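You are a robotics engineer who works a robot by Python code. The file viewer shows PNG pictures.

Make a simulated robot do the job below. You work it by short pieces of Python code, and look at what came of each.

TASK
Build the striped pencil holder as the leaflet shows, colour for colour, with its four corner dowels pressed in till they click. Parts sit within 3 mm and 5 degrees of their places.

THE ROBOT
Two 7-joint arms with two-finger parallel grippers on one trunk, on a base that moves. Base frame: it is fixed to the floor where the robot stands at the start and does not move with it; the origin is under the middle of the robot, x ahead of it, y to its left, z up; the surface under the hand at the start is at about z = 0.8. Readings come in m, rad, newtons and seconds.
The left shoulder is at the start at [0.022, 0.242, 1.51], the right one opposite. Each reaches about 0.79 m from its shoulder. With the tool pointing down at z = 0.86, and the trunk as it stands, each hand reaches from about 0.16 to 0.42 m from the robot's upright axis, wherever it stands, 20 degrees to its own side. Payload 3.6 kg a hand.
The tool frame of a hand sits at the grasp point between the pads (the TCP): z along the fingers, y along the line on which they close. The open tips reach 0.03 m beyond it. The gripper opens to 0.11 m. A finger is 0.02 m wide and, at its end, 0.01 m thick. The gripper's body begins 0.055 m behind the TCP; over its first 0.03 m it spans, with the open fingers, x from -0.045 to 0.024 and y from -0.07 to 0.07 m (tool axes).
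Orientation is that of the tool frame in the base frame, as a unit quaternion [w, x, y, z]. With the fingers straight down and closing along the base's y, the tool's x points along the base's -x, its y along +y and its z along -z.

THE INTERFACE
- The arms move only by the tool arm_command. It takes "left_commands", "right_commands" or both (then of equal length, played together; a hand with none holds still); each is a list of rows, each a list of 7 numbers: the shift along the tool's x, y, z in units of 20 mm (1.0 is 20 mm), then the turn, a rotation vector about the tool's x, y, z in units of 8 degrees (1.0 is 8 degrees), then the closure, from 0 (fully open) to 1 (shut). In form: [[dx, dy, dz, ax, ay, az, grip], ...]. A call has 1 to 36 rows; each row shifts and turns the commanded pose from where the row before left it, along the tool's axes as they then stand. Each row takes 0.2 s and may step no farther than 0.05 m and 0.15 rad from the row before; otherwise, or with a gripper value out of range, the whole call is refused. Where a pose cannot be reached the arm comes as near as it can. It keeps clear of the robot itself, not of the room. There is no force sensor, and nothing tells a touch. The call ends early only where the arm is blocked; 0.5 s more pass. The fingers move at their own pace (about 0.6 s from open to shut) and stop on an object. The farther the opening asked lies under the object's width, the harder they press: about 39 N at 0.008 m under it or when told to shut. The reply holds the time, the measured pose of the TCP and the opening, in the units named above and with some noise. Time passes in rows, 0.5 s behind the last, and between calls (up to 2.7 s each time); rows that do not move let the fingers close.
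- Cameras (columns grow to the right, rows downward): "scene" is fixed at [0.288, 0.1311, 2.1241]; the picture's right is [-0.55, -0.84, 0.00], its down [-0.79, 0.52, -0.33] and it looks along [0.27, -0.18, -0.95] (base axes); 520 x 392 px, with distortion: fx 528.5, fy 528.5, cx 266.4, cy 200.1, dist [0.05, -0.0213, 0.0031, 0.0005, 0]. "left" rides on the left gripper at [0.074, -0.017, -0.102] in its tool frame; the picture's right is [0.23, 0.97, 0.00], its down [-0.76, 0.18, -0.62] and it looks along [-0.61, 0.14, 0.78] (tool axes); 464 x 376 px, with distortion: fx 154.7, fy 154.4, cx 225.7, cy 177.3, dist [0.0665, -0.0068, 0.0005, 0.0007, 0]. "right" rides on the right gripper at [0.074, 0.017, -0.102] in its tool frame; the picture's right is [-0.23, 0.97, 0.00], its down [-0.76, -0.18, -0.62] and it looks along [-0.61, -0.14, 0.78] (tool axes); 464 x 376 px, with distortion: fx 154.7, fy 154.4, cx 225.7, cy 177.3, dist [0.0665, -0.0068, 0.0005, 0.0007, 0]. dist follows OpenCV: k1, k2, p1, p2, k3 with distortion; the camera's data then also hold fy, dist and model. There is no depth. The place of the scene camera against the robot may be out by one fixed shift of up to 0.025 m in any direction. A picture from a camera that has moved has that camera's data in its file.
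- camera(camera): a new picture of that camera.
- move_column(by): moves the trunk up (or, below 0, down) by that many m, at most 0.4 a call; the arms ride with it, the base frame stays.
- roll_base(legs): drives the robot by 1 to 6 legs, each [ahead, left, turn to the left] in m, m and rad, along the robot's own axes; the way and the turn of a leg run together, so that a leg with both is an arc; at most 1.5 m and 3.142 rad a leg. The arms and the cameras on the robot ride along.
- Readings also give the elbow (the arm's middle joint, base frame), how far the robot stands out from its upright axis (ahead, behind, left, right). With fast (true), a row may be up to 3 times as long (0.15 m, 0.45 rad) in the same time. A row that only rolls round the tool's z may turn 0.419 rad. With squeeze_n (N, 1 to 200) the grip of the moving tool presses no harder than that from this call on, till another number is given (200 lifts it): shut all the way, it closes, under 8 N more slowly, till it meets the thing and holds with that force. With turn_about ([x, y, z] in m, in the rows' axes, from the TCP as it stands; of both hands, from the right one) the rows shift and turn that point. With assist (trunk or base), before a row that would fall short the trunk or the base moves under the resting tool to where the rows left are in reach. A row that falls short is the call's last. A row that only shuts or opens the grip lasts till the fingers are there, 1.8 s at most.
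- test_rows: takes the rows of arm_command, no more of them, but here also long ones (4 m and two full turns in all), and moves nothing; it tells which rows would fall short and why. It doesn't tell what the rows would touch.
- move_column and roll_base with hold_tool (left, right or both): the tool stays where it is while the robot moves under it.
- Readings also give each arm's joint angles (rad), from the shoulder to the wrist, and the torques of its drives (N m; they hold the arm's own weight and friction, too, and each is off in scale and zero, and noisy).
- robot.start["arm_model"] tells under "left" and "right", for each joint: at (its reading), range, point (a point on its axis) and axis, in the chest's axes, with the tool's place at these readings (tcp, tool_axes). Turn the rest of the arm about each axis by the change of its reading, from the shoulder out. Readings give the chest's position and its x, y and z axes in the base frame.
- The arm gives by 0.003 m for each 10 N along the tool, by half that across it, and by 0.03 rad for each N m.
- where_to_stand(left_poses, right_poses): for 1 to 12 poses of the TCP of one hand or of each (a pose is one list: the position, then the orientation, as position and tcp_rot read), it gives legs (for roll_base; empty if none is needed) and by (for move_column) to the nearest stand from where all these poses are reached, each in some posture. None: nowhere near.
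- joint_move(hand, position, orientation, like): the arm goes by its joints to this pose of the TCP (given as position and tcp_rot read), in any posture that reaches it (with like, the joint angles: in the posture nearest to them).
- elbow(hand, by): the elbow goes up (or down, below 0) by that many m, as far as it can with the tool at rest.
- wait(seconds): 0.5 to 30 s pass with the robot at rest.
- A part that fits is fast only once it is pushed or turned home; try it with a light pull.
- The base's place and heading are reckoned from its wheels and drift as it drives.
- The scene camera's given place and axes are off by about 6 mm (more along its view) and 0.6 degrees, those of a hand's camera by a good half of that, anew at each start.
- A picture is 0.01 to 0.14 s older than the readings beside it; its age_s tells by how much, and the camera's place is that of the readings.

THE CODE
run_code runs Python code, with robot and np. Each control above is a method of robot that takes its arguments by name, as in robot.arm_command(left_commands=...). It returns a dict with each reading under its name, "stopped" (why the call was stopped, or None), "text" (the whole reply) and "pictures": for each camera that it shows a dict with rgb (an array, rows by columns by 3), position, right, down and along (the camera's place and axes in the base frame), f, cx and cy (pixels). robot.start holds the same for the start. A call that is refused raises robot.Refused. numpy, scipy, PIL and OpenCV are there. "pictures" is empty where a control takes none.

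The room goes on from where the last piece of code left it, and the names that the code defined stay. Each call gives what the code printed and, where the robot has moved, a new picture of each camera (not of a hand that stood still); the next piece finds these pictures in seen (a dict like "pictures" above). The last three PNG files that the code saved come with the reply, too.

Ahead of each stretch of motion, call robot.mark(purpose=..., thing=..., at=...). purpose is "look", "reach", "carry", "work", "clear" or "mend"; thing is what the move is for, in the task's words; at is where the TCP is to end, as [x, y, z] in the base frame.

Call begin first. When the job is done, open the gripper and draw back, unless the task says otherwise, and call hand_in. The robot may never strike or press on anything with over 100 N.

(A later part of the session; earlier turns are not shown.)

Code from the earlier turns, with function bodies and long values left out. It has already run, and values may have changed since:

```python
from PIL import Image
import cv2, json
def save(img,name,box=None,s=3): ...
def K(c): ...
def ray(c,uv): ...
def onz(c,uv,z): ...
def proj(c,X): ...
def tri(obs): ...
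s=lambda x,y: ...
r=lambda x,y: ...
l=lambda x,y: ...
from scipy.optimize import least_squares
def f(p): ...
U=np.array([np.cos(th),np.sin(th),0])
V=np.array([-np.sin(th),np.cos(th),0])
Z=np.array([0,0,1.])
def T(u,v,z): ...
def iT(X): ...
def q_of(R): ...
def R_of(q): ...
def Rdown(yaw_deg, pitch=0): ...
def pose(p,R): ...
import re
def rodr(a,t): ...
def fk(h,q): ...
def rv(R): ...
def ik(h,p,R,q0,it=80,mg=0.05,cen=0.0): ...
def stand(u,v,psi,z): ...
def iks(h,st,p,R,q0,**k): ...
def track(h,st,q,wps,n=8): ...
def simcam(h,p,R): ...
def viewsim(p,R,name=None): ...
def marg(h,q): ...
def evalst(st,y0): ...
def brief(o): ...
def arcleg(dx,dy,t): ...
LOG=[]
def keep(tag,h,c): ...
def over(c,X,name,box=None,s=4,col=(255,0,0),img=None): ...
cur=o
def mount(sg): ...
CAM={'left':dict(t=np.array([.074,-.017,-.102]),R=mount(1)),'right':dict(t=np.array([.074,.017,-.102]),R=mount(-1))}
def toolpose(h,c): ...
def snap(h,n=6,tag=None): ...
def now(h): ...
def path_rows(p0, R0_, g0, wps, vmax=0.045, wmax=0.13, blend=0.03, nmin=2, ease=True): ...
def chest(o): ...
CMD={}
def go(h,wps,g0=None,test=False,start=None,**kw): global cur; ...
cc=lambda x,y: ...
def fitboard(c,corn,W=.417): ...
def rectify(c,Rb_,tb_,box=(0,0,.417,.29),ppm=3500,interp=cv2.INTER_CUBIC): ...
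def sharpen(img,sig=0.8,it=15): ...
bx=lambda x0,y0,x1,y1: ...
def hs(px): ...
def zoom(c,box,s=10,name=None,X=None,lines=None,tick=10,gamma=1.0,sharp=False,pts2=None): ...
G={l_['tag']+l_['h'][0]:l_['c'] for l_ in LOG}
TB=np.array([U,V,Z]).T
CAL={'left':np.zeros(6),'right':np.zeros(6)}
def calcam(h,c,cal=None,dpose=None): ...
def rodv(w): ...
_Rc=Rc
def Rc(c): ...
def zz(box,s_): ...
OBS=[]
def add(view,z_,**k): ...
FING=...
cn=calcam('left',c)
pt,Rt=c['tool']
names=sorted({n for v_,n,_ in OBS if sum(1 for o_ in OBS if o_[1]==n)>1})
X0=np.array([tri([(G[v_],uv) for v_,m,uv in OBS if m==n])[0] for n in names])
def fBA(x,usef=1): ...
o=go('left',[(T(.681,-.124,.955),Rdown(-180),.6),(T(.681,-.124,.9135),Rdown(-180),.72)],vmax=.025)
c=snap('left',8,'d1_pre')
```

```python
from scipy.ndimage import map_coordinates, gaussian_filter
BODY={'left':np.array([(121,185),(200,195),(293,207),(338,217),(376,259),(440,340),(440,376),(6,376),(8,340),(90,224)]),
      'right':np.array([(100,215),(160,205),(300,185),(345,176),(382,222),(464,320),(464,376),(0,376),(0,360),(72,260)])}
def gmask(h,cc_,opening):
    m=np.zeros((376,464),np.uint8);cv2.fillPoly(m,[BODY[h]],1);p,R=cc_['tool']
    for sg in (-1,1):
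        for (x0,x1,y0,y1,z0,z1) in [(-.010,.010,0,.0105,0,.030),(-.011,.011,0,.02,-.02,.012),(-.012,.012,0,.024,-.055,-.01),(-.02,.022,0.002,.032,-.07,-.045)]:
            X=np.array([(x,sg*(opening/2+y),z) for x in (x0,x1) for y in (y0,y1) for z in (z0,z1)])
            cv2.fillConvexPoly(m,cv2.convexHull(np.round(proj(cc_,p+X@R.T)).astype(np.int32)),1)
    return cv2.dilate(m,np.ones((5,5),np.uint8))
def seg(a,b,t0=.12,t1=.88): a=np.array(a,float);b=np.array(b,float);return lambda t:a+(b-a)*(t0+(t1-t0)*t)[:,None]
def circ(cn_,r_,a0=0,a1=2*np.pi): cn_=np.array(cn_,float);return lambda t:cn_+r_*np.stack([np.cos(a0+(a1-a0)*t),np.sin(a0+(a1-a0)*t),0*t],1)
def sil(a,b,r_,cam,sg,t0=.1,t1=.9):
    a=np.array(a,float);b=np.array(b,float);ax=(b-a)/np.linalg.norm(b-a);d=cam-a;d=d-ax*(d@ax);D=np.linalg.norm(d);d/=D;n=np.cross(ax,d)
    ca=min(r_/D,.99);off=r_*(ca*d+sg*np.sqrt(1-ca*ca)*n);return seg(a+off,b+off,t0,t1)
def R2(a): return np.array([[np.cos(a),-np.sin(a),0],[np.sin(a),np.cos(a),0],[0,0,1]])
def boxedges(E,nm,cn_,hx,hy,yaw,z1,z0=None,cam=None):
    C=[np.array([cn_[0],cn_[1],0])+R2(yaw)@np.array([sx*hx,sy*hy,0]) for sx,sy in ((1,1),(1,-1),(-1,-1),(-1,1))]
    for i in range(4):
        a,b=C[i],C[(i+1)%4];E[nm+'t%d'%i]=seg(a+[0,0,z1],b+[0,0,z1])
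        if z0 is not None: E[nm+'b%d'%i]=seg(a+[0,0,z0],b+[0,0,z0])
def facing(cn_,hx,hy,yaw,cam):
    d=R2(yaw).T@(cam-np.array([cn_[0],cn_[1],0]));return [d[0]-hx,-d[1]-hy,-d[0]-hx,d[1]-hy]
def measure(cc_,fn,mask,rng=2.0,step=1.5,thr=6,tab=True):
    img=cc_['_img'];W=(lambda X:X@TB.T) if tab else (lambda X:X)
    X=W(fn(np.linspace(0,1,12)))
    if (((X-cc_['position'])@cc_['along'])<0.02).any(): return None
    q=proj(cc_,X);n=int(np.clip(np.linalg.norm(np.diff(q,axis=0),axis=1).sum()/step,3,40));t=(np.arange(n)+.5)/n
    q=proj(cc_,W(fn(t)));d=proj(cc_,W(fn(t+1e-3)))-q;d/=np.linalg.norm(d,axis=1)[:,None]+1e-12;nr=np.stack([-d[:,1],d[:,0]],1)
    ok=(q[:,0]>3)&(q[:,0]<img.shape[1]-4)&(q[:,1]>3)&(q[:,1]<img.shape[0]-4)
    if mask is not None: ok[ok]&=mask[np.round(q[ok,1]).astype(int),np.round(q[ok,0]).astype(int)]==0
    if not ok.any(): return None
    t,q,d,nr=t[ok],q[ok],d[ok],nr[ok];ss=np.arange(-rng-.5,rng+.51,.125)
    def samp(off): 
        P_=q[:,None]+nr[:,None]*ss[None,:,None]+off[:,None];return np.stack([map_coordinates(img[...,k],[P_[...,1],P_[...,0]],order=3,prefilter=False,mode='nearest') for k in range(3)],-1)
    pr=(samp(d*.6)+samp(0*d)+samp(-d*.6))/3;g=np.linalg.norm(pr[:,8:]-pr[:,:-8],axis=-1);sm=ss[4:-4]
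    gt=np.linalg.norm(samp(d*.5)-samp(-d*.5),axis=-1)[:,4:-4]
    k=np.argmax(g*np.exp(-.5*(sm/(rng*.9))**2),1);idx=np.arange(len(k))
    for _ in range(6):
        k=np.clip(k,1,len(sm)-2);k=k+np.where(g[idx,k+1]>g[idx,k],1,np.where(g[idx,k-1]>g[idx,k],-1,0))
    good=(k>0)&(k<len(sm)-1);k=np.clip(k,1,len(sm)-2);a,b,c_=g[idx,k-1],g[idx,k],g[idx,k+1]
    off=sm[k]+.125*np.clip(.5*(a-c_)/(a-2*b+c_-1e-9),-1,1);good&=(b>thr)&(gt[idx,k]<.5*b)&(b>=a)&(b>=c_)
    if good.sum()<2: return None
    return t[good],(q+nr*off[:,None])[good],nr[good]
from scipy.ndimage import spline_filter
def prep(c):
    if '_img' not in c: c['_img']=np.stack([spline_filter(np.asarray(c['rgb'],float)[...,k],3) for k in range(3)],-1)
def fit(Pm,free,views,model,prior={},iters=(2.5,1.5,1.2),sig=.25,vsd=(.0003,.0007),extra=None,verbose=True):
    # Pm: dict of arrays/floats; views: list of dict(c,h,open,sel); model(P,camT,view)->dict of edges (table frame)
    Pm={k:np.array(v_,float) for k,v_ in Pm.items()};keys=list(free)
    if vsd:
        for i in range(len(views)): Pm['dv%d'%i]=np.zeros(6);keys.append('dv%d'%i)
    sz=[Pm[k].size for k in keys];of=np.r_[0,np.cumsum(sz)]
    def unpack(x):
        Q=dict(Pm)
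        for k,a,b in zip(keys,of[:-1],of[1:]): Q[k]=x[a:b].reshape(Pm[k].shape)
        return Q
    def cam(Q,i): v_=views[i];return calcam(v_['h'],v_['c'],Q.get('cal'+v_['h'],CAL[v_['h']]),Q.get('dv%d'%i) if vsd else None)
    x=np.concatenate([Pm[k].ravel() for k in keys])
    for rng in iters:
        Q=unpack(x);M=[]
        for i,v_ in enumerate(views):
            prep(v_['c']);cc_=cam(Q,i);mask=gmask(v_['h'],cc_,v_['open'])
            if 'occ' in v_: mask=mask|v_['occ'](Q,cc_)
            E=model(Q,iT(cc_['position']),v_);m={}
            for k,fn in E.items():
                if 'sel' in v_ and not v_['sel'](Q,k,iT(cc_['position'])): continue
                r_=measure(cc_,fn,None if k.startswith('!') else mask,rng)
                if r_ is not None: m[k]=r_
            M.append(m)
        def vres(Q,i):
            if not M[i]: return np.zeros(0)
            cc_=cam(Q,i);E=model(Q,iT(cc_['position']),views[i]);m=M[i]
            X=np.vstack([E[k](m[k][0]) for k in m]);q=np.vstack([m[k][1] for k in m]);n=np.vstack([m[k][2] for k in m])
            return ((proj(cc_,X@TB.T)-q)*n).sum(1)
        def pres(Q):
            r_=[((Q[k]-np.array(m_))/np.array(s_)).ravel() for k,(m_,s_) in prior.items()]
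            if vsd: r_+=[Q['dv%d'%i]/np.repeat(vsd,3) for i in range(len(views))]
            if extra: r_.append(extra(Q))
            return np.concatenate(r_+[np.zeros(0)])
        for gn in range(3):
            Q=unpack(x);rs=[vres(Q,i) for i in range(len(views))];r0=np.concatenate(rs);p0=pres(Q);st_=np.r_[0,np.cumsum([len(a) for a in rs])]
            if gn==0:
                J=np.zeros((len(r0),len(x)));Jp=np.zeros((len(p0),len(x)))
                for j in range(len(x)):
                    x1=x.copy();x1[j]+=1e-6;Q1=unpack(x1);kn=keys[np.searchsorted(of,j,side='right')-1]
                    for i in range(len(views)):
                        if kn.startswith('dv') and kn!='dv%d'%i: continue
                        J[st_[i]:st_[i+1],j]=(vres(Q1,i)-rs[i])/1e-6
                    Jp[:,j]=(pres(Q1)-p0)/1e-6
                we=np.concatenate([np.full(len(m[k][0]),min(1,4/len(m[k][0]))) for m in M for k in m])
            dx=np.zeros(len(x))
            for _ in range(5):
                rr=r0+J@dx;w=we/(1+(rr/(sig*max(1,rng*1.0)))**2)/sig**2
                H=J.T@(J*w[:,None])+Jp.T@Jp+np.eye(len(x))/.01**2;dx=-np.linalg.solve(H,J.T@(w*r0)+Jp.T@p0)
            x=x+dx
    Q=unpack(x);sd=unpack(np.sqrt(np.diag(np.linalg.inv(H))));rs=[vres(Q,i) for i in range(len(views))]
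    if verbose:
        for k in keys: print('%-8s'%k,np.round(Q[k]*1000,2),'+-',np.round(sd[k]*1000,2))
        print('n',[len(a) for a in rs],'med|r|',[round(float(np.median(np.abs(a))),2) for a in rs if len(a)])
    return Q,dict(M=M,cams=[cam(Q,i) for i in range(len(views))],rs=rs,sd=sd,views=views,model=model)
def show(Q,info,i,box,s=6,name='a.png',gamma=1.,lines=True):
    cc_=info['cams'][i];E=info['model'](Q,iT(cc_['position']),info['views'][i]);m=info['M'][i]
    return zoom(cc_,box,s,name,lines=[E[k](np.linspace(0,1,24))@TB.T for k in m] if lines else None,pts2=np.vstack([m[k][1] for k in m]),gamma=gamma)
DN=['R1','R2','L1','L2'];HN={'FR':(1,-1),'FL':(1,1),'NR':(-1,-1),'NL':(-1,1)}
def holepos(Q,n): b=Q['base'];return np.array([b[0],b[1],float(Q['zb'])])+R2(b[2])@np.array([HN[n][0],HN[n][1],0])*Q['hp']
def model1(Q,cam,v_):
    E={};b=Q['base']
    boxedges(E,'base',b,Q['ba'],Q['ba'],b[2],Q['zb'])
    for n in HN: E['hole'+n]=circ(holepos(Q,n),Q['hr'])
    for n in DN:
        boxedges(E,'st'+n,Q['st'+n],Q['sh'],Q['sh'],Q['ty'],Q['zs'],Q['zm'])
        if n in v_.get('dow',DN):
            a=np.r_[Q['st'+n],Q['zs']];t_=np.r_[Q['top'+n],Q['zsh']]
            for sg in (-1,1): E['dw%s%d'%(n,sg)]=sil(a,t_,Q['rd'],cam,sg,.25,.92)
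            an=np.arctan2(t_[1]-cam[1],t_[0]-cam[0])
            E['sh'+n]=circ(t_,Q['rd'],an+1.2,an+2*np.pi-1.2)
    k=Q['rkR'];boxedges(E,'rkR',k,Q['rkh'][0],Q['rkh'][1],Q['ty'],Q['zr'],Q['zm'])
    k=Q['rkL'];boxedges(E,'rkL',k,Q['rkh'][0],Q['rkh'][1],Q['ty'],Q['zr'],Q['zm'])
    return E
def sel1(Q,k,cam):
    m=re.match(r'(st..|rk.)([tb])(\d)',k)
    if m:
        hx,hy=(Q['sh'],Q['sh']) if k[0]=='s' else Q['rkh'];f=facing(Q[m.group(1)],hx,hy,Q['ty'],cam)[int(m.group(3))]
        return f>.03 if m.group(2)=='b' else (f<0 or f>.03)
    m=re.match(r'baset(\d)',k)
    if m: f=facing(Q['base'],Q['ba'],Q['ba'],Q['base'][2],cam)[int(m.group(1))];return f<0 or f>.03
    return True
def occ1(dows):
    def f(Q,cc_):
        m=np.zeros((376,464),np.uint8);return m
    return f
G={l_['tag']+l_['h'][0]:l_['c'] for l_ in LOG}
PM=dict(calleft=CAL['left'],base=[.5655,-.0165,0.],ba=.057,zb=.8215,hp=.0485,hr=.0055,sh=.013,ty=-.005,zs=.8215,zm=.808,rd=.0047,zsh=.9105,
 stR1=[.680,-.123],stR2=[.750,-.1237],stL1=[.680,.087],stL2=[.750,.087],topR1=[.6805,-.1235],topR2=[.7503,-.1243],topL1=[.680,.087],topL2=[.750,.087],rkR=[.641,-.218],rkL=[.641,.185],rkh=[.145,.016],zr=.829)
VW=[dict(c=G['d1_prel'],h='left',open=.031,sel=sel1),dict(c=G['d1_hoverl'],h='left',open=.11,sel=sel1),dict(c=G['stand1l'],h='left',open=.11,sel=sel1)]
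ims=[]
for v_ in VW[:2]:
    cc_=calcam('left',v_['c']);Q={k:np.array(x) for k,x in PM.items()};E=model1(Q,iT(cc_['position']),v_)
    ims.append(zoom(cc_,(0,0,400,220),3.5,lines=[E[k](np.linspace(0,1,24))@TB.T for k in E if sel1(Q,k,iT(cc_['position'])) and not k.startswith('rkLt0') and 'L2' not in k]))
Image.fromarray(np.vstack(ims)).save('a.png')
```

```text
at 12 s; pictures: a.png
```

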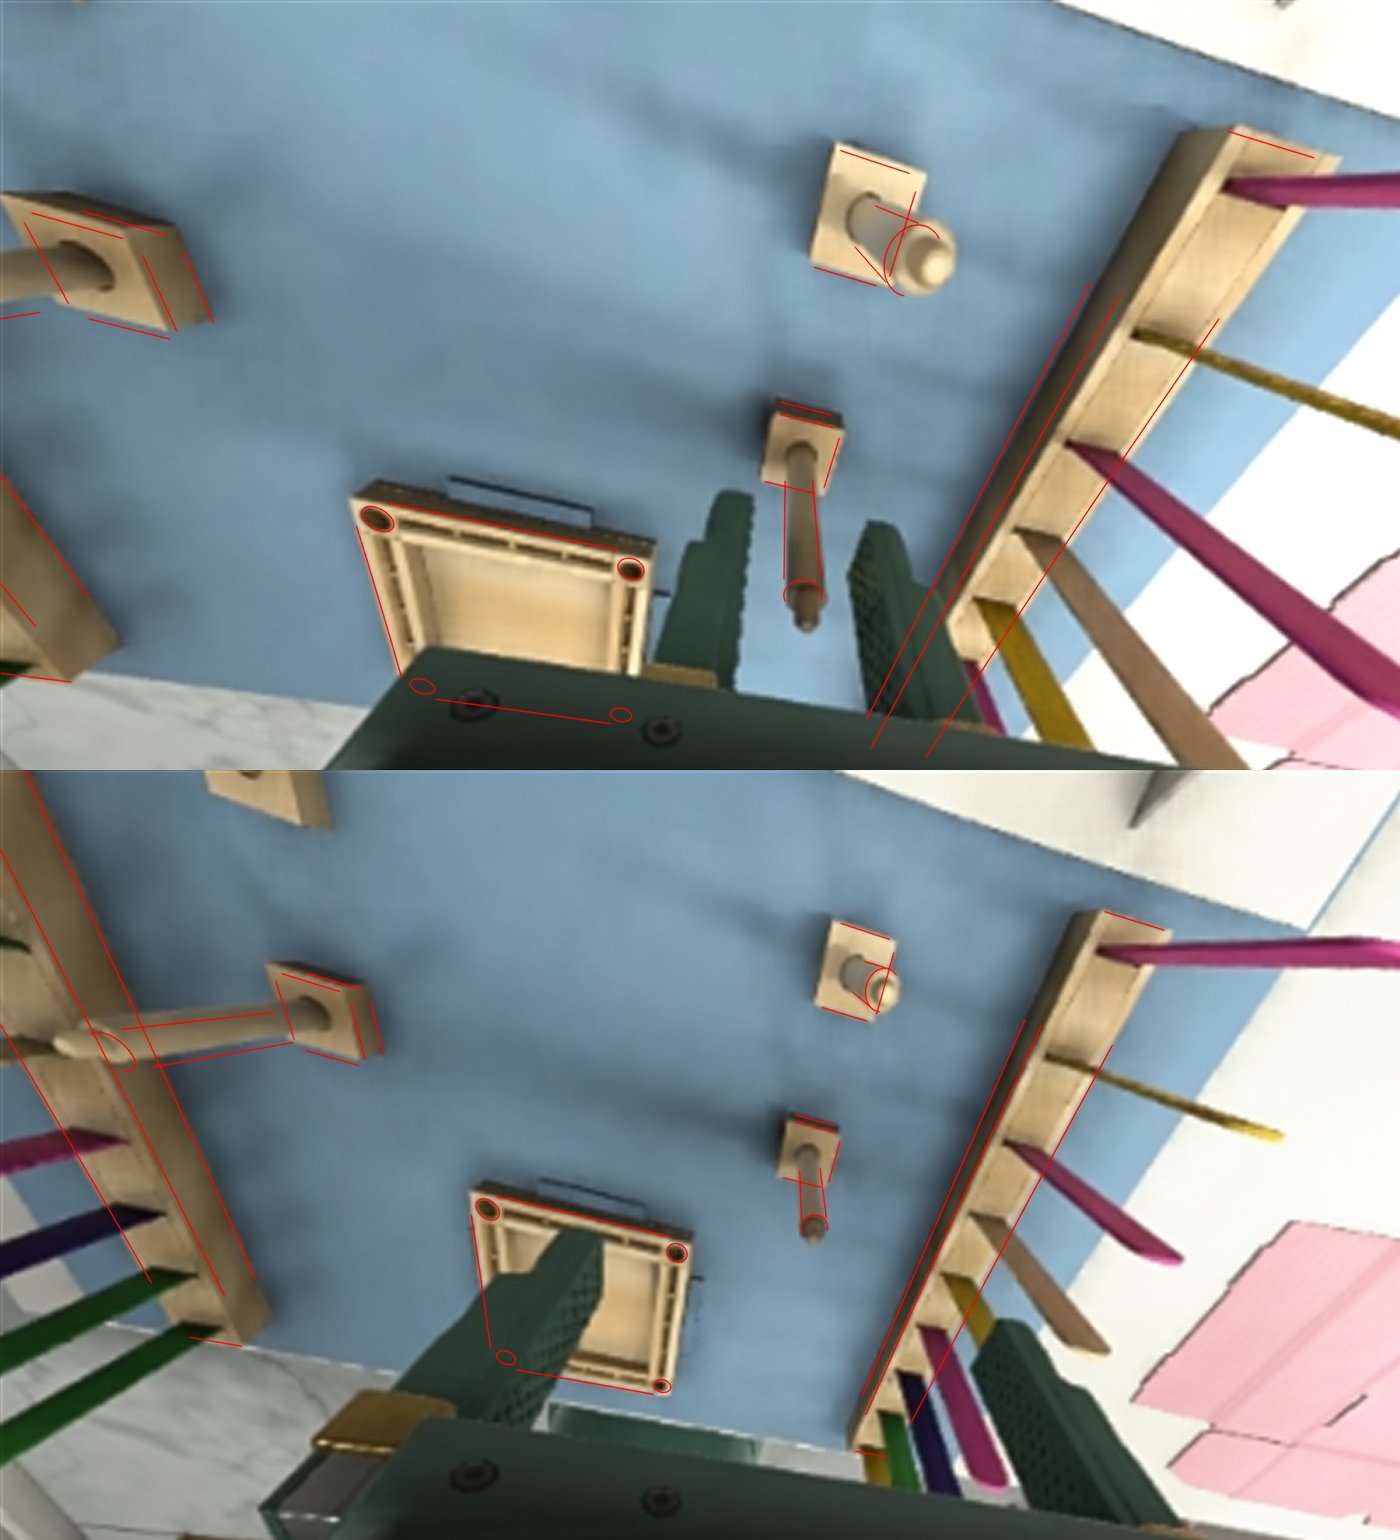

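```python
_measure=measure
def measure(cc_,fn,mask,rng=2.0,**k):
    X=fn(np.linspace(0,1,12))@TB.T;Y=(X-cc_['position'])@Rc(cc_)
    if (Y[:,2]<.02).any() or (((Y[:,0]**2+Y[:,1]**2)/Y[:,2]**2)>9).any(): return None
    return _measure(cc_,fn,mask,rng,**k)
PM.update(stL1=[.683,.089],topL1=[.682,.089],stL2=[.753,.089],topL2=[.753,.089],topR2=[.7503,-.1255],topR1=[.6805,-.1243])
def fingres(Q):
    cc_=calcam('left',G['d1_hoverl'],Q['calleft']);pt,Rt=cc_['tool']
    return np.concatenate([(proj(cc_,pt+Rt@np.array([np.sign(X[0])*Q['fw'],X[1],Q['fz']]))[0]-uv)/.35 for X,uv in FING])
PM.update(fw=.009,fz=.03)
pri={'calleft':(np.zeros(6),[.003]*3+[.006]*3),'fz':(.03,.0005)}
Q,info=fit(PM,[k for k in PM],VW,model1,pri,iters=(3.5,2.5,1.5,1.2),extra=fingres);print(fingres(Q))
Image.fromarray(np.vstack([show(Q,info,0,(0,0,400,220),3.5,None),show(Q,info,2,(270,0,464,130),3.5*400/194,None)[:,:1400]])).save('a.png')
```

```text
calleft  [ 1.37 -4.76 -2.21 -2.88 -5.8  -3.89] +- [0.32 0.32 0.64 1.06 1.23 1.73]
base     [568.43 -17.57 -15.11] +- [0.55 0.39 2.89]
ba       54.92 +- 0.18
zb       824.53 +- 0.76
hp       47.43 +- 0.17
hr       4.86 +- 0.11
sh       12.87 +- 0.04
ty       -15.71 +- 2.12
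zs       824.7 +- 0.78
zm       807.28 +- 0.79
rd       4.87 +- 0.04
zsh      912.42 +- 0.73
stR1     [ 680.65 -123.57] +- [0.32 0.28]
stR2     [ 750.18 -124.6 ] +- [0.33 0.33]
stL1     [683.81  84.34] +- [0.6  0.63]
stL2     [753.19  83.64] +- [0.62 0.65]
topR1    [ 680.54 -123.64] +- [0.35 0.27]
topR2    [ 749.87 -125.33] +- [0.32 0.34]
topL1    [683.62  83.64] +- [0.6  0.66]
topL2    [753.  89.] +- [10. 10.]
rkR      [ 640.13 -217.61] +- [0.25 0.26]
rkL      [648.01 179.11] +- [1.06 0.86]
rkh      [145.36  14.87] +- [0.21 0.08]
zr       832.28 +- 0.76
fw       8.94 +- 0.19
fz       30.06 +- 0.49
dv0      [-0.26  0.37 -0.37  0.46  0.14  0.58] +- [0.22 0.22 0.24 0.57 0.63 0.53]
dv1      [ 0.28 -0.57  0.46 -0.6   0.13 -0.61] +- [0.22 0.22 0.23 0.59 0.62 0.53]
dv2      [-0.02  0.21 -0.09  0.14  0.22  0.36] +- [0.3  0.29 0.29 0.68 0.65 0.63]
n [404, 489, 265] med|r| [0.08, 0.13, 0.09]
[ 0.5347 -0.2872 -0.5551 -0.8455  0.0193  0.9347 -1.4085  0.8721]
at 12 s; pictures: a.png
```

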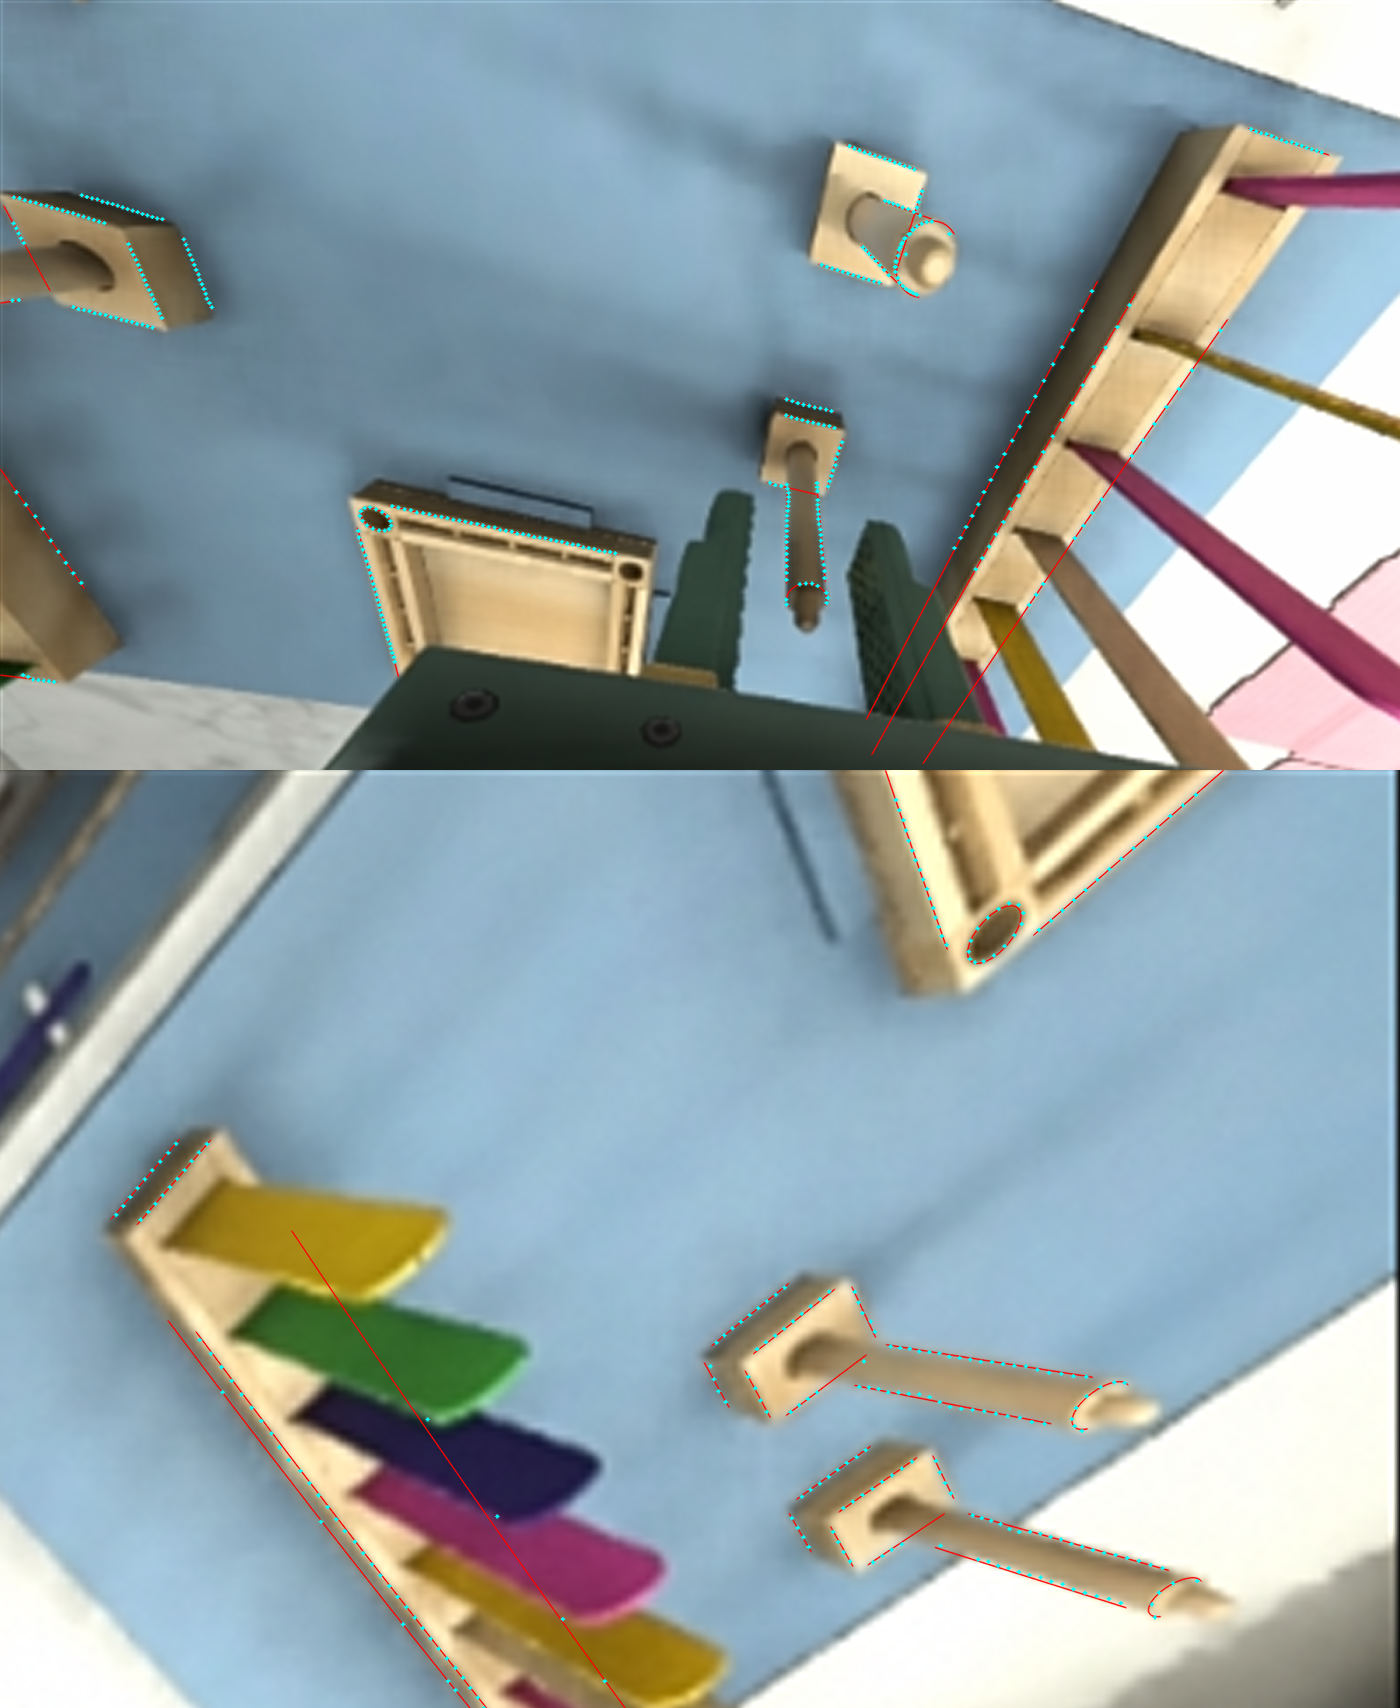

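```python
PM={k:v_ for k,v_ in Q.items() if not k.startswith('dv')};CAL['left']=Q['calleft'].copy()
def grip(h,g,**kw):
    global cur
    o=robot.arm_command(**{h+'_commands':[[0,0,0,0,0,0,g]]},**kw);cur=o;CMD[h]=(CMD[h][0],CMD[h][1],g)
    print('grip',g,'open',o[h+'_opening'],'stopped',o['stopped'],'t',o['time_s']);return o
o=grip('left',1)
c=snap('left',8,'d1_grip')
if .005<o['left_opening']<.012:
    hp_=holepos(Q,'FR');print(hp_)
    robot.mark(purpose='carry',thing='first corner dowel',at=[float(x) for x in T(hp_[0],hp_[1],.915)])
    o=go('left',[(T(.681,-.124,.943),Rdown(-180),1),(T(hp_[0],hp_[1],.94),Rdown(-180),1)],vmax=.02)
    c=snap('left',8,'d1_over');zoom(calcam('left',c),(180,80,280,190),10,'a.png',X=[T(*hp_)]);
```

```text
grip 1 open 0.009 stopped None t 12.5
[ 0.6151 -0.0657  0.8245]
rows 7 t 14.3 stopped None ["left joints allow a turn about the tool's z of: [1.745, -1.92]"] | at [ 0.6134 -0.065   0.9399] err mm [-1.8  0.7 -0.1] deg [ 0.02 -0.27  0.04] open 0.0085 q [-0.344, 0.445, 0.028, 1.662, 0.899, -1.566, -1.546]
at 14 s; pictures: scene, left, a.png
```

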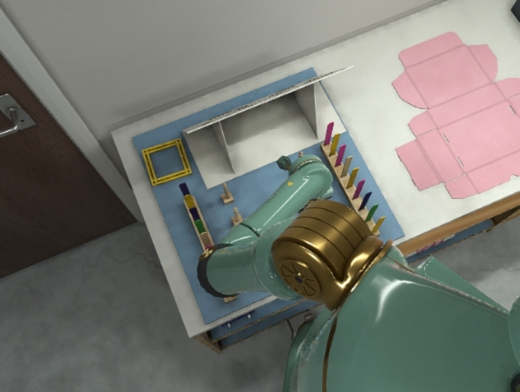

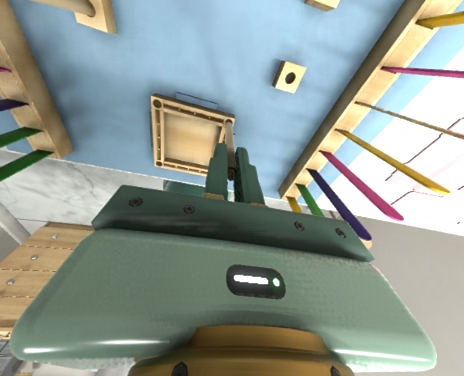

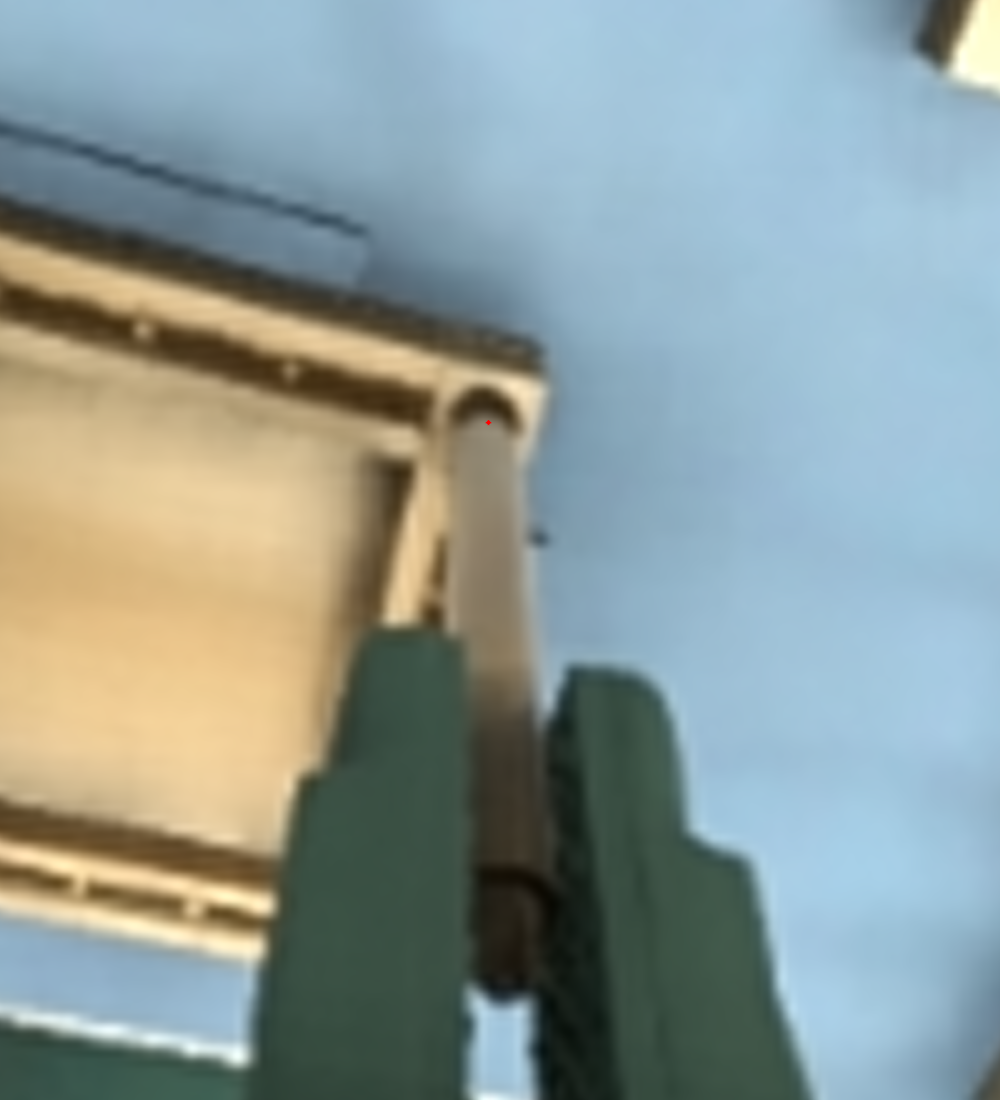

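```python
def gmask(h,cc_,opening):
    m=np.zeros((376,464),np.uint8);cv2.fillPoly(m,[BODY[h]],1);p,R=cc_['tool']
    for sg in (-1,1):
        for (x0,x1,y0,y1,z0,z1) in [(-.009,.009,0,.009,0,.030),(-.010,.010,0,.0145,-.02,.003),(-.011,.011,0,.018,-.055,-.02),(-.02,.02,0.002,.024,-.07,-.052)]:
            X=np.array([(x,sg*(opening/2+y),z) for x in (x0,x1) for y in (y0,y1) for z in (z0,z1)])
            cv2.fillConvexPoly(m,cv2.convexHull(np.round(proj(cc_,p+X@R.T)).astype(np.int32)),1)
    return cv2.dilate(m,np.ones((4,4),np.uint8))
def tool2T(v_,Q,X):
    # tool-frame point -> table frame, with the view's fitted pose
    p,R=v_['c']['tool'];d=Q.get('dv%d'%v_.get('i',-1))
    if d is not None: p=p+d[:3];R=rodv(d[3:])@R
    return (p+np.array(X)@R.T)@TB
def hullmask(cc_,X,d=3):
    m=np.zeros((376,464),np.uint8);Y=(X@TB.T-cc_['position'])@Rc(cc_);ok=(Y[:,2]>.01)&(((Y[:,0]**2+Y[:,1]**2)/Y[:,2]**2)<9)
    if ok.sum()>2: cv2.fillConvexPoly(m,cv2.convexHull(np.round(proj(cc_,X[ok]@TB.T)).astype(np.int32)),1)
    return cv2.dilate(m,np.ones((d,d),np.uint8))
def cylpts(a,b,r_): t=np.linspace(0,1,10);return np.vstack([circ(np.array(a)+(np.array(b)-np.array(a))*k,r_)(t) for k in np.linspace(0,1,5)])
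def model2(Q,cam,v_):
    E=model1(Q,cam,v_)
    if 'held' in v_:
        hd=Q[v_['held']];a=tool2T(v_,Q,[hd[0],hd[1],.085]);b=tool2T(v_,Q,[hd[2],hd[3],.0])
        for sg in (-1,1): E['!held%d'%sg]=sil(a,b,Q['rd'],cam,sg,.0,.55)
    return E
def occheld(v_):
    def f(Q,cc_): hd=Q[v_['held']];return hullmask(cc_,cylpts(tool2T(v_,Q,[hd[0],hd[1],.10]),tool2T(v_,Q,[hd[2],hd[3],0]),.005))
    return f
def mkview(tag,h,op,**k):
    c=[l_['c'] for l_ in LOG if l_['tag']==tag and l_['h']==h][-1];calcam(h,c);v_=dict(c=c,h=h,open=op,sel=sel1,tag=tag,**k)
    if 'held' in k: v_['occ']=occheld(v_)
    return v_
def number(vs):
    for i,v_ in enumerate(vs): v_['i']=i
    return vs
VW=number([mkview('d1_pre','left',.031),mkview('d1_hover','left',.11),mkview('stand1','left',.11),mkview('d1_grip','left',.009,dow=['R2','L1','L2'],held='h1'),mkview('d1_over','left',.009,dow=['R2','L1','L2'],held='h1')])
PM['h1']=np.zeros(4);PM['topL2']=PM['stL2'].copy()
def ex1(Q):
    v_=VW[3];hd=Q['h1'];zt=tool2T(v_,Q,[0,0,0])[2]-Q['zs'];f_=zt/.085
    a=tool2T(v_,Q,[hd[2]+(hd[0]-hd[2])*f_,hd[3]+(hd[1]-hd[3])*f_,zt])
    return np.r_[fingres(Q),(a[:2]-Q['stR1'])/.0003,hd[3]/.0002,(hd[1]-hd[3])/.0005]
Q,info=fit(PM,[k for k in PM],VW,model2,pri,iters=(2.5,1.5,1.2),extra=ex1,vsd=(.0006,.0015))
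hd=Q['h1'];print('tip axis',tool2T(VW[4],Q,[hd[0]+(hd[0]-hd[2])*.2,hd[1]+(hd[1]-hd[3])*.2,.102]),'hole',holepos(Q,'FR'))
show(Q,info,4,(140,50,320,190),7,'a.png');
```

```text
calleft  [ 1.71 -4.74 -2.06 -2.88 -8.1  -3.07] +- [0.31 0.32 0.64 1.15 1.05 1.99]
base     [567.75 -17.09 -15.78] +- [0.54 0.42 2.43]
ba       55.23 +- 0.15
zb       824.63 +- 0.82
hp       47.68 +- 0.13
hr       4.96 +- 0.06
sh       12.9 +- 0.04
ty       -16.8 +- 2.21
zs       824.58 +- 0.82
zm       807.22 +- 0.84
rd       4.91 +- 0.03
zsh      912.38 +- 0.76
stR1     [ 680.28 -123.31] +- [0.36 0.34]
stR2     [ 749.99 -124.4 ] +- [0.39 0.4 ]
stL1     [683.58  85.23] +- [0.62 0.62]
stL2     [753.17  84.31] +- [0.64 0.67]
topR1    [ 680.23 -123.45] +- [0.39 0.34]
topR2    [ 749.86 -125.19] +- [0.38 0.41]
topL1    [683.56  84.73] +- [0.62 0.67]
topL2    [753.19  83.64] +- [10. 10.]
rkR      [ 639.92 -217.42] +- [0.35 0.36]
rkL      [647.24 180.32] +- [0.91 0.85]
rkh      [145.37  14.88] +- [0.27 0.06]
zr       832.49 +- 0.8
fw       8.96 +- 0.19
fz       30.06 +- 0.49
h1       [-0.55  0.46 -2.26  0.05] +- [0.4  0.22 1.61 0.19]
dv0      [-0.3   0.62  0.    0.7  -0.46  0.81] +- [0.31 0.3  0.31 0.82 0.96 0.74]
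dv1      [ 0.56 -0.45  1.19 -0.13  0.64 -0.64] +- [0.33 0.32 0.33 0.91 0.99 0.76]
dv2      [-0.12  0.75 -0.09  1.54  1.03  0.87] +- [0.57 0.52 0.52 1.22 1.15 1.03]
dv3      [-0.13 -0.47 -0.52 -0.44  0.76  1.23] +- [0.31 0.3  0.32 0.84 0.96 0.74]
dv4      [-0.01 -0.46 -0.58 -0.63  1.3  -0.96] +- [0.33 0.34 0.3  0.95 1.05 0.77]
n [420, 515, 268, 402, 449] med|r| [0.08, 0.12, 0.09, 0.08, 0.08]
tip axis [ 0.6136 -0.0661  0.8374] hole [ 0.6147 -0.0655  0.8246]
at 14 s; pictures: a.png
```

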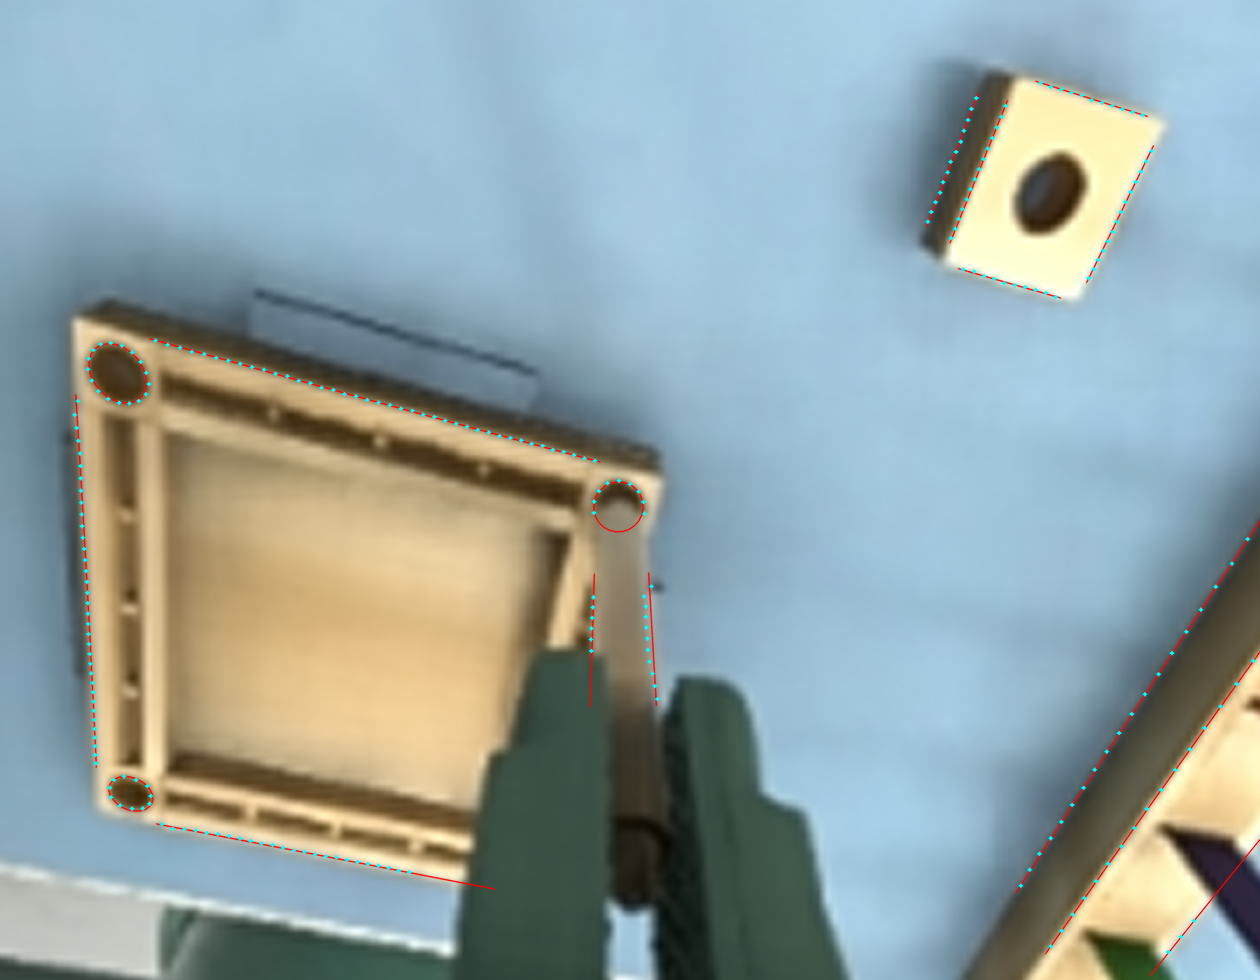

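```python
PM={k:v_ for k,v_ in Q.items() if not k.startswith('dv')};CAL['left']=Q['calleft'].copy()
PM['h1']=np.array([-.00055,.0004,-.0005,0])
def locate(tag,h,op,model=None,free=(),pri_={},show_=None,s_=8,n=6,**k):
    # fit this one view's pose against the known scene
    c=snap(h,n,tag);v_=number([mkview(tag,h,op,**k)])
    Q,info=fit(PM,list(free),v_,model or model2,pri_,iters=(2.5,1.5,1.2),vsd=(.0015,.002),verbose=False)
    print(tag,'dv mm',np.round(iT(Q['dv0'][:3])*1000,2),'mrad',np.round(iT(Q['dv0'][3:])*1000,1),'n',len(info['rs'][0]),'med',round(float(np.median(np.abs(info['rs'][0]))),2),{f_:np.round(Q[f_]*1000,2) for f_ in free})
    if show_: show(Q,info,0,show_,s_,'a.png')
    return Q,info,v_[0]
p,R,g=CMD['left']
o=go('left',[(p+T(.0011,.0003,-.008),R,1)],vmax=.01)
Q,info,v_=locate('d1_mouth','left',.009,dow=['R2','L1','L2'],held='h1')
print('tip',tool2T(v_,Q,[-.00055,.0004,.1057]),'hole',holepos(Q,'FR'))
zoom(info['cams'][0],(200,100,260,150),14,'a.png');
```

```text
rows 2 t 15.0 stopped None ["left joints allow a turn about the tool's z of: [1.745, -1.92]"] | at [ 0.615  -0.0638  0.9324] err mm [-1.2  1.6  0.4] deg [ 0.14 -0.22 -0.07] open 0.0085 q [-0.335, 0.445, 0.019, 1.625, 0.888, -1.534, -1.567]
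d1_mouth dv mm [ 0.34 -0.84 -0.85] mrad [-0.5  1.9  0.8] n 446 med 0.08 {}
tip [ 0.615  -0.0648  0.8258] hole [ 0.6147 -0.0655  0.8246]
at 15 s; pictures: scene, left, a.png
```

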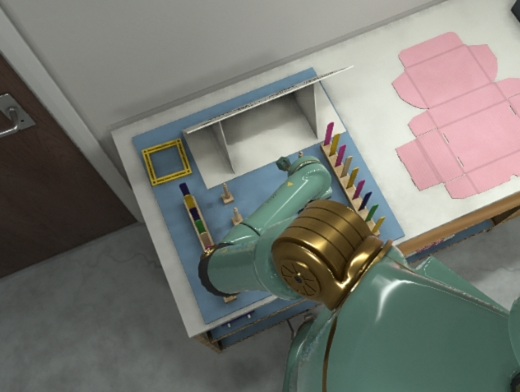

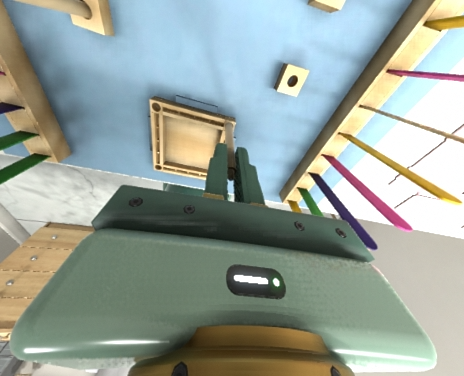

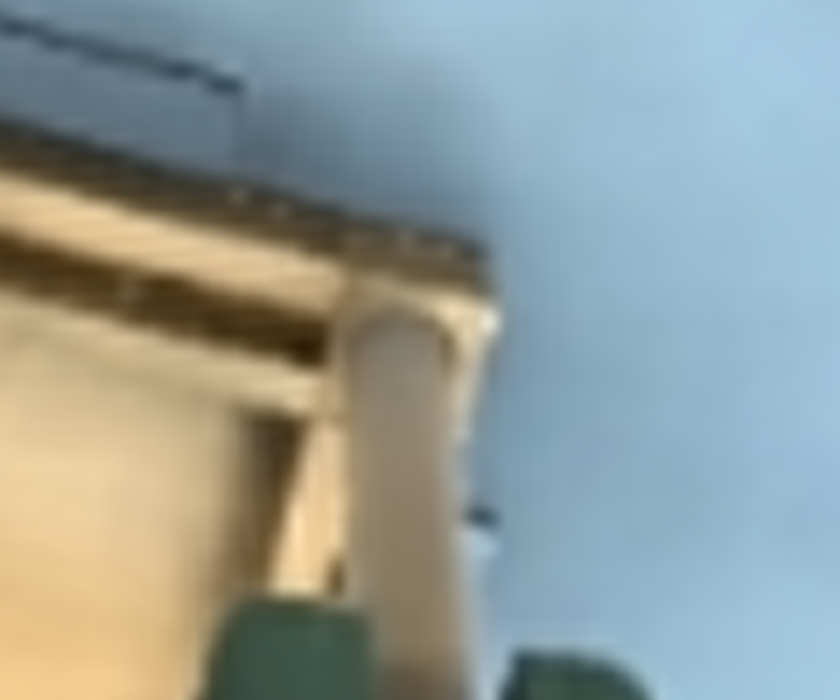

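```python
p,R,g=CMD['left']
robot.mark(purpose='work',thing='first corner dowel',at=[float(x) for x in p+T(0,0,-.018)])
tq0=cur['left_joint torques']
o=go('left',[(p+T(-.0002,-.0006,-.008),R,1),(p+T(-.0002,-.0006,-.021),R,1)],vmax=.005)
print(tq0,o['left_joint torques'],o['left_position'])
Q,info,v_=locate('d1_press','left',.009,dow=['R2','L1','L2'],held='h1')
print('tip',tool2T(v_,Q,[-.00055,.0004,.1057]),'hole',holepos(Q,'FR'))
G={l_['tag']+l_['h'][0]:l_['c'] for l_ in LOG}
Image.fromarray(np.hstack([zoom(G[k],(205,100,255,190),11,gamma=.7) for k in ('d1_mouthl','d1_pressl')])).save('a.png')
```

```text
rows 6 t 16.5 stopped None ["left joints allow a turn about the tool's z of: [1.745, -2.094]"] | at [ 0.6156 -0.0662  0.9186] err mm [-0.4 -0.2  7.6] deg [ 0.25 -0.2  -0.13] open 0.009 q [-0.307, 0.424, 0.016, 1.559, 0.86, -1.496, -1.609]
[2.0, 5.78, 3.25, 5.2, -0.25, 0.1, -0.18] [-0.7, 3.78, 0.79, 0.09, -0.23, 0.66, -0.23] [0.5974, -0.1601, 0.9198]
d1_press dv mm [-0.35  0.23  0.42] mrad [1.5 0.9 1.5] n 436 med 0.1 {}
tip [ 0.615  -0.0657  0.8133] hole [ 0.6147 -0.0655  0.8246]
at 16 s; pictures: scene, left, a.png
```

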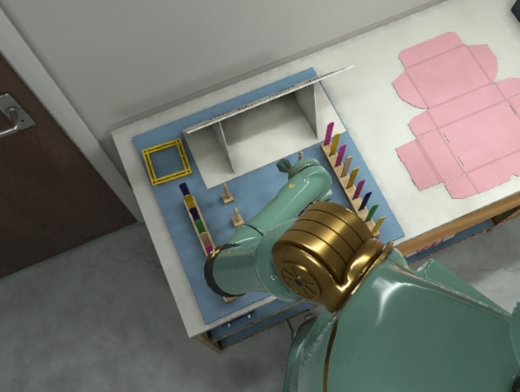

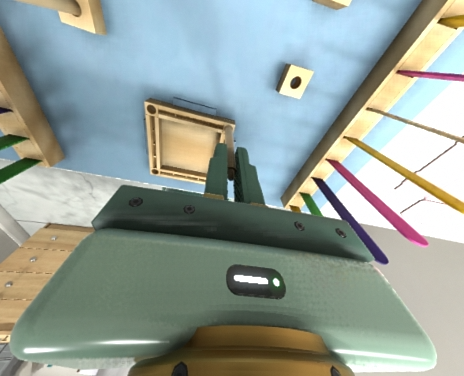

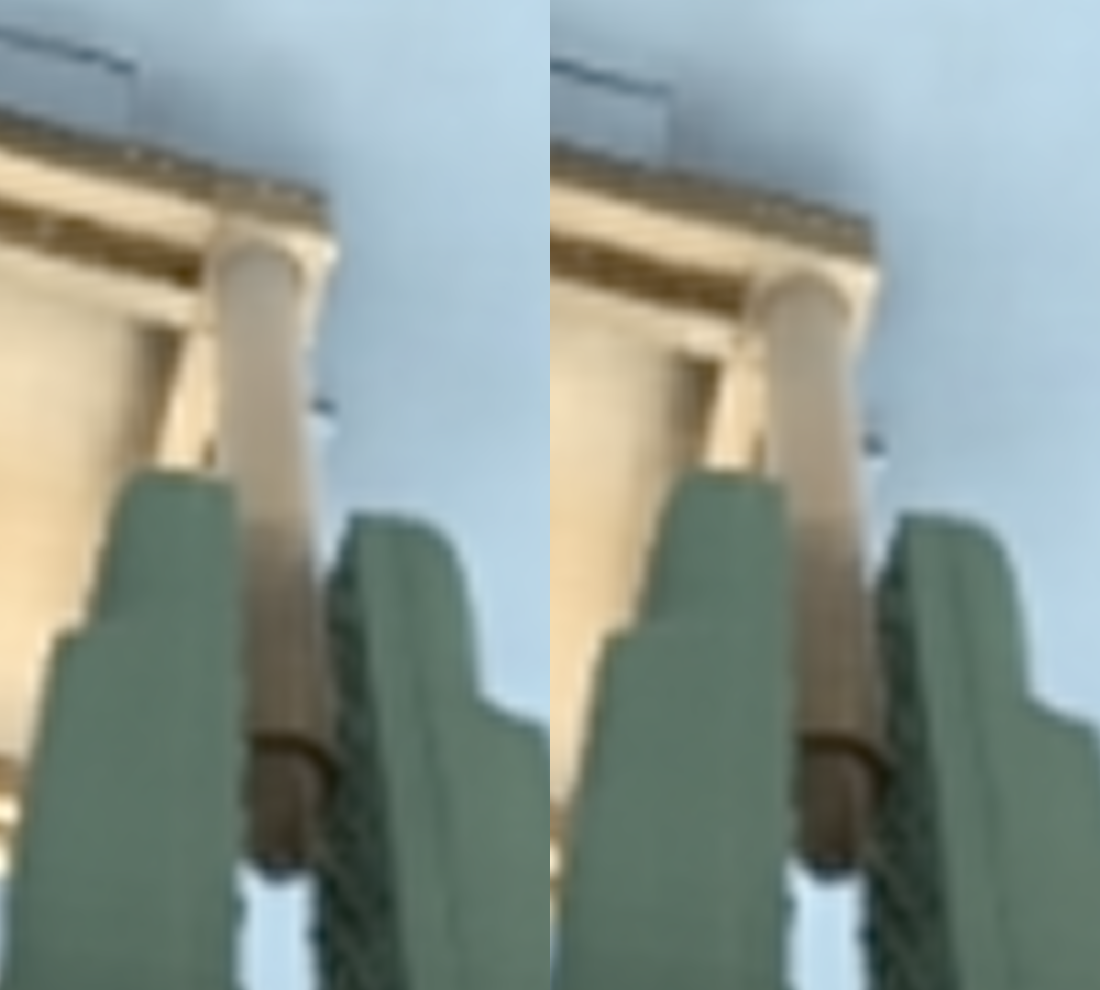

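```python
def force(h,o,tq0):
    c_,Rb=chest(o);X,Rt,pts,axs=fk(h,np.array(o[h+'_joint angles']));J=np.cross(axs,X-pts)
    F=np.linalg.lstsq(J[:4],-(np.array(o[h+'_joint torques'])-np.array(tq0))[:4],rcond=None)[0];return np.round(iT(Rb@F),1)
print('F',force('left',o,tq0))
p,R,g=CMD['left']
o=go('left',[(p+T(0,0,-.007),R,1)],vmax=.004)
print('F',force('left',o,tq0),o['left_position'])
Q,info,v_=locate('d1_press2','left',.009,dow=['R2','L1','L2'],held='h1')
print('tip',tool2T(v_,Q,[-.00055,.0004,.1057]),'hole',holepos(Q,'FR'))
G={l_['tag']+l_['h'][0]:l_['c'] for l_ in LOG}
Image.fromarray(np.hstack([zoom(G[k],(205,100,255,190),11,gamma=.7) for k in ('d1_pressl','d1_press2l')])).save('a.png')
```

```text
F [-3.6  2.8 25. ]
rows 3 t 17.3 stopped None ["left joints allow a turn about the tool's z of: [1.745, -2.094]"] | at [ 0.6169 -0.0652  0.9145] err mm [ 0.9  0.8 10.5] deg [ 0.41 -0.55 -0.04] open 0.0091 q [-0.297, 0.422, 0.007, 1.536, 0.843, -1.473, -1.616]
F [-3.9  8.  40.1] [0.5987, -0.1603, 0.9142]
d1_press2 dv mm [-0.29 -0.99 -0.54] mrad [-1.   0.5  0.2] n 447 med 0.1 {}
tip [ 0.617  -0.0659  0.8082] hole [ 0.6147 -0.0655  0.8246]
at 17 s; pictures: scene, left, a.png
```

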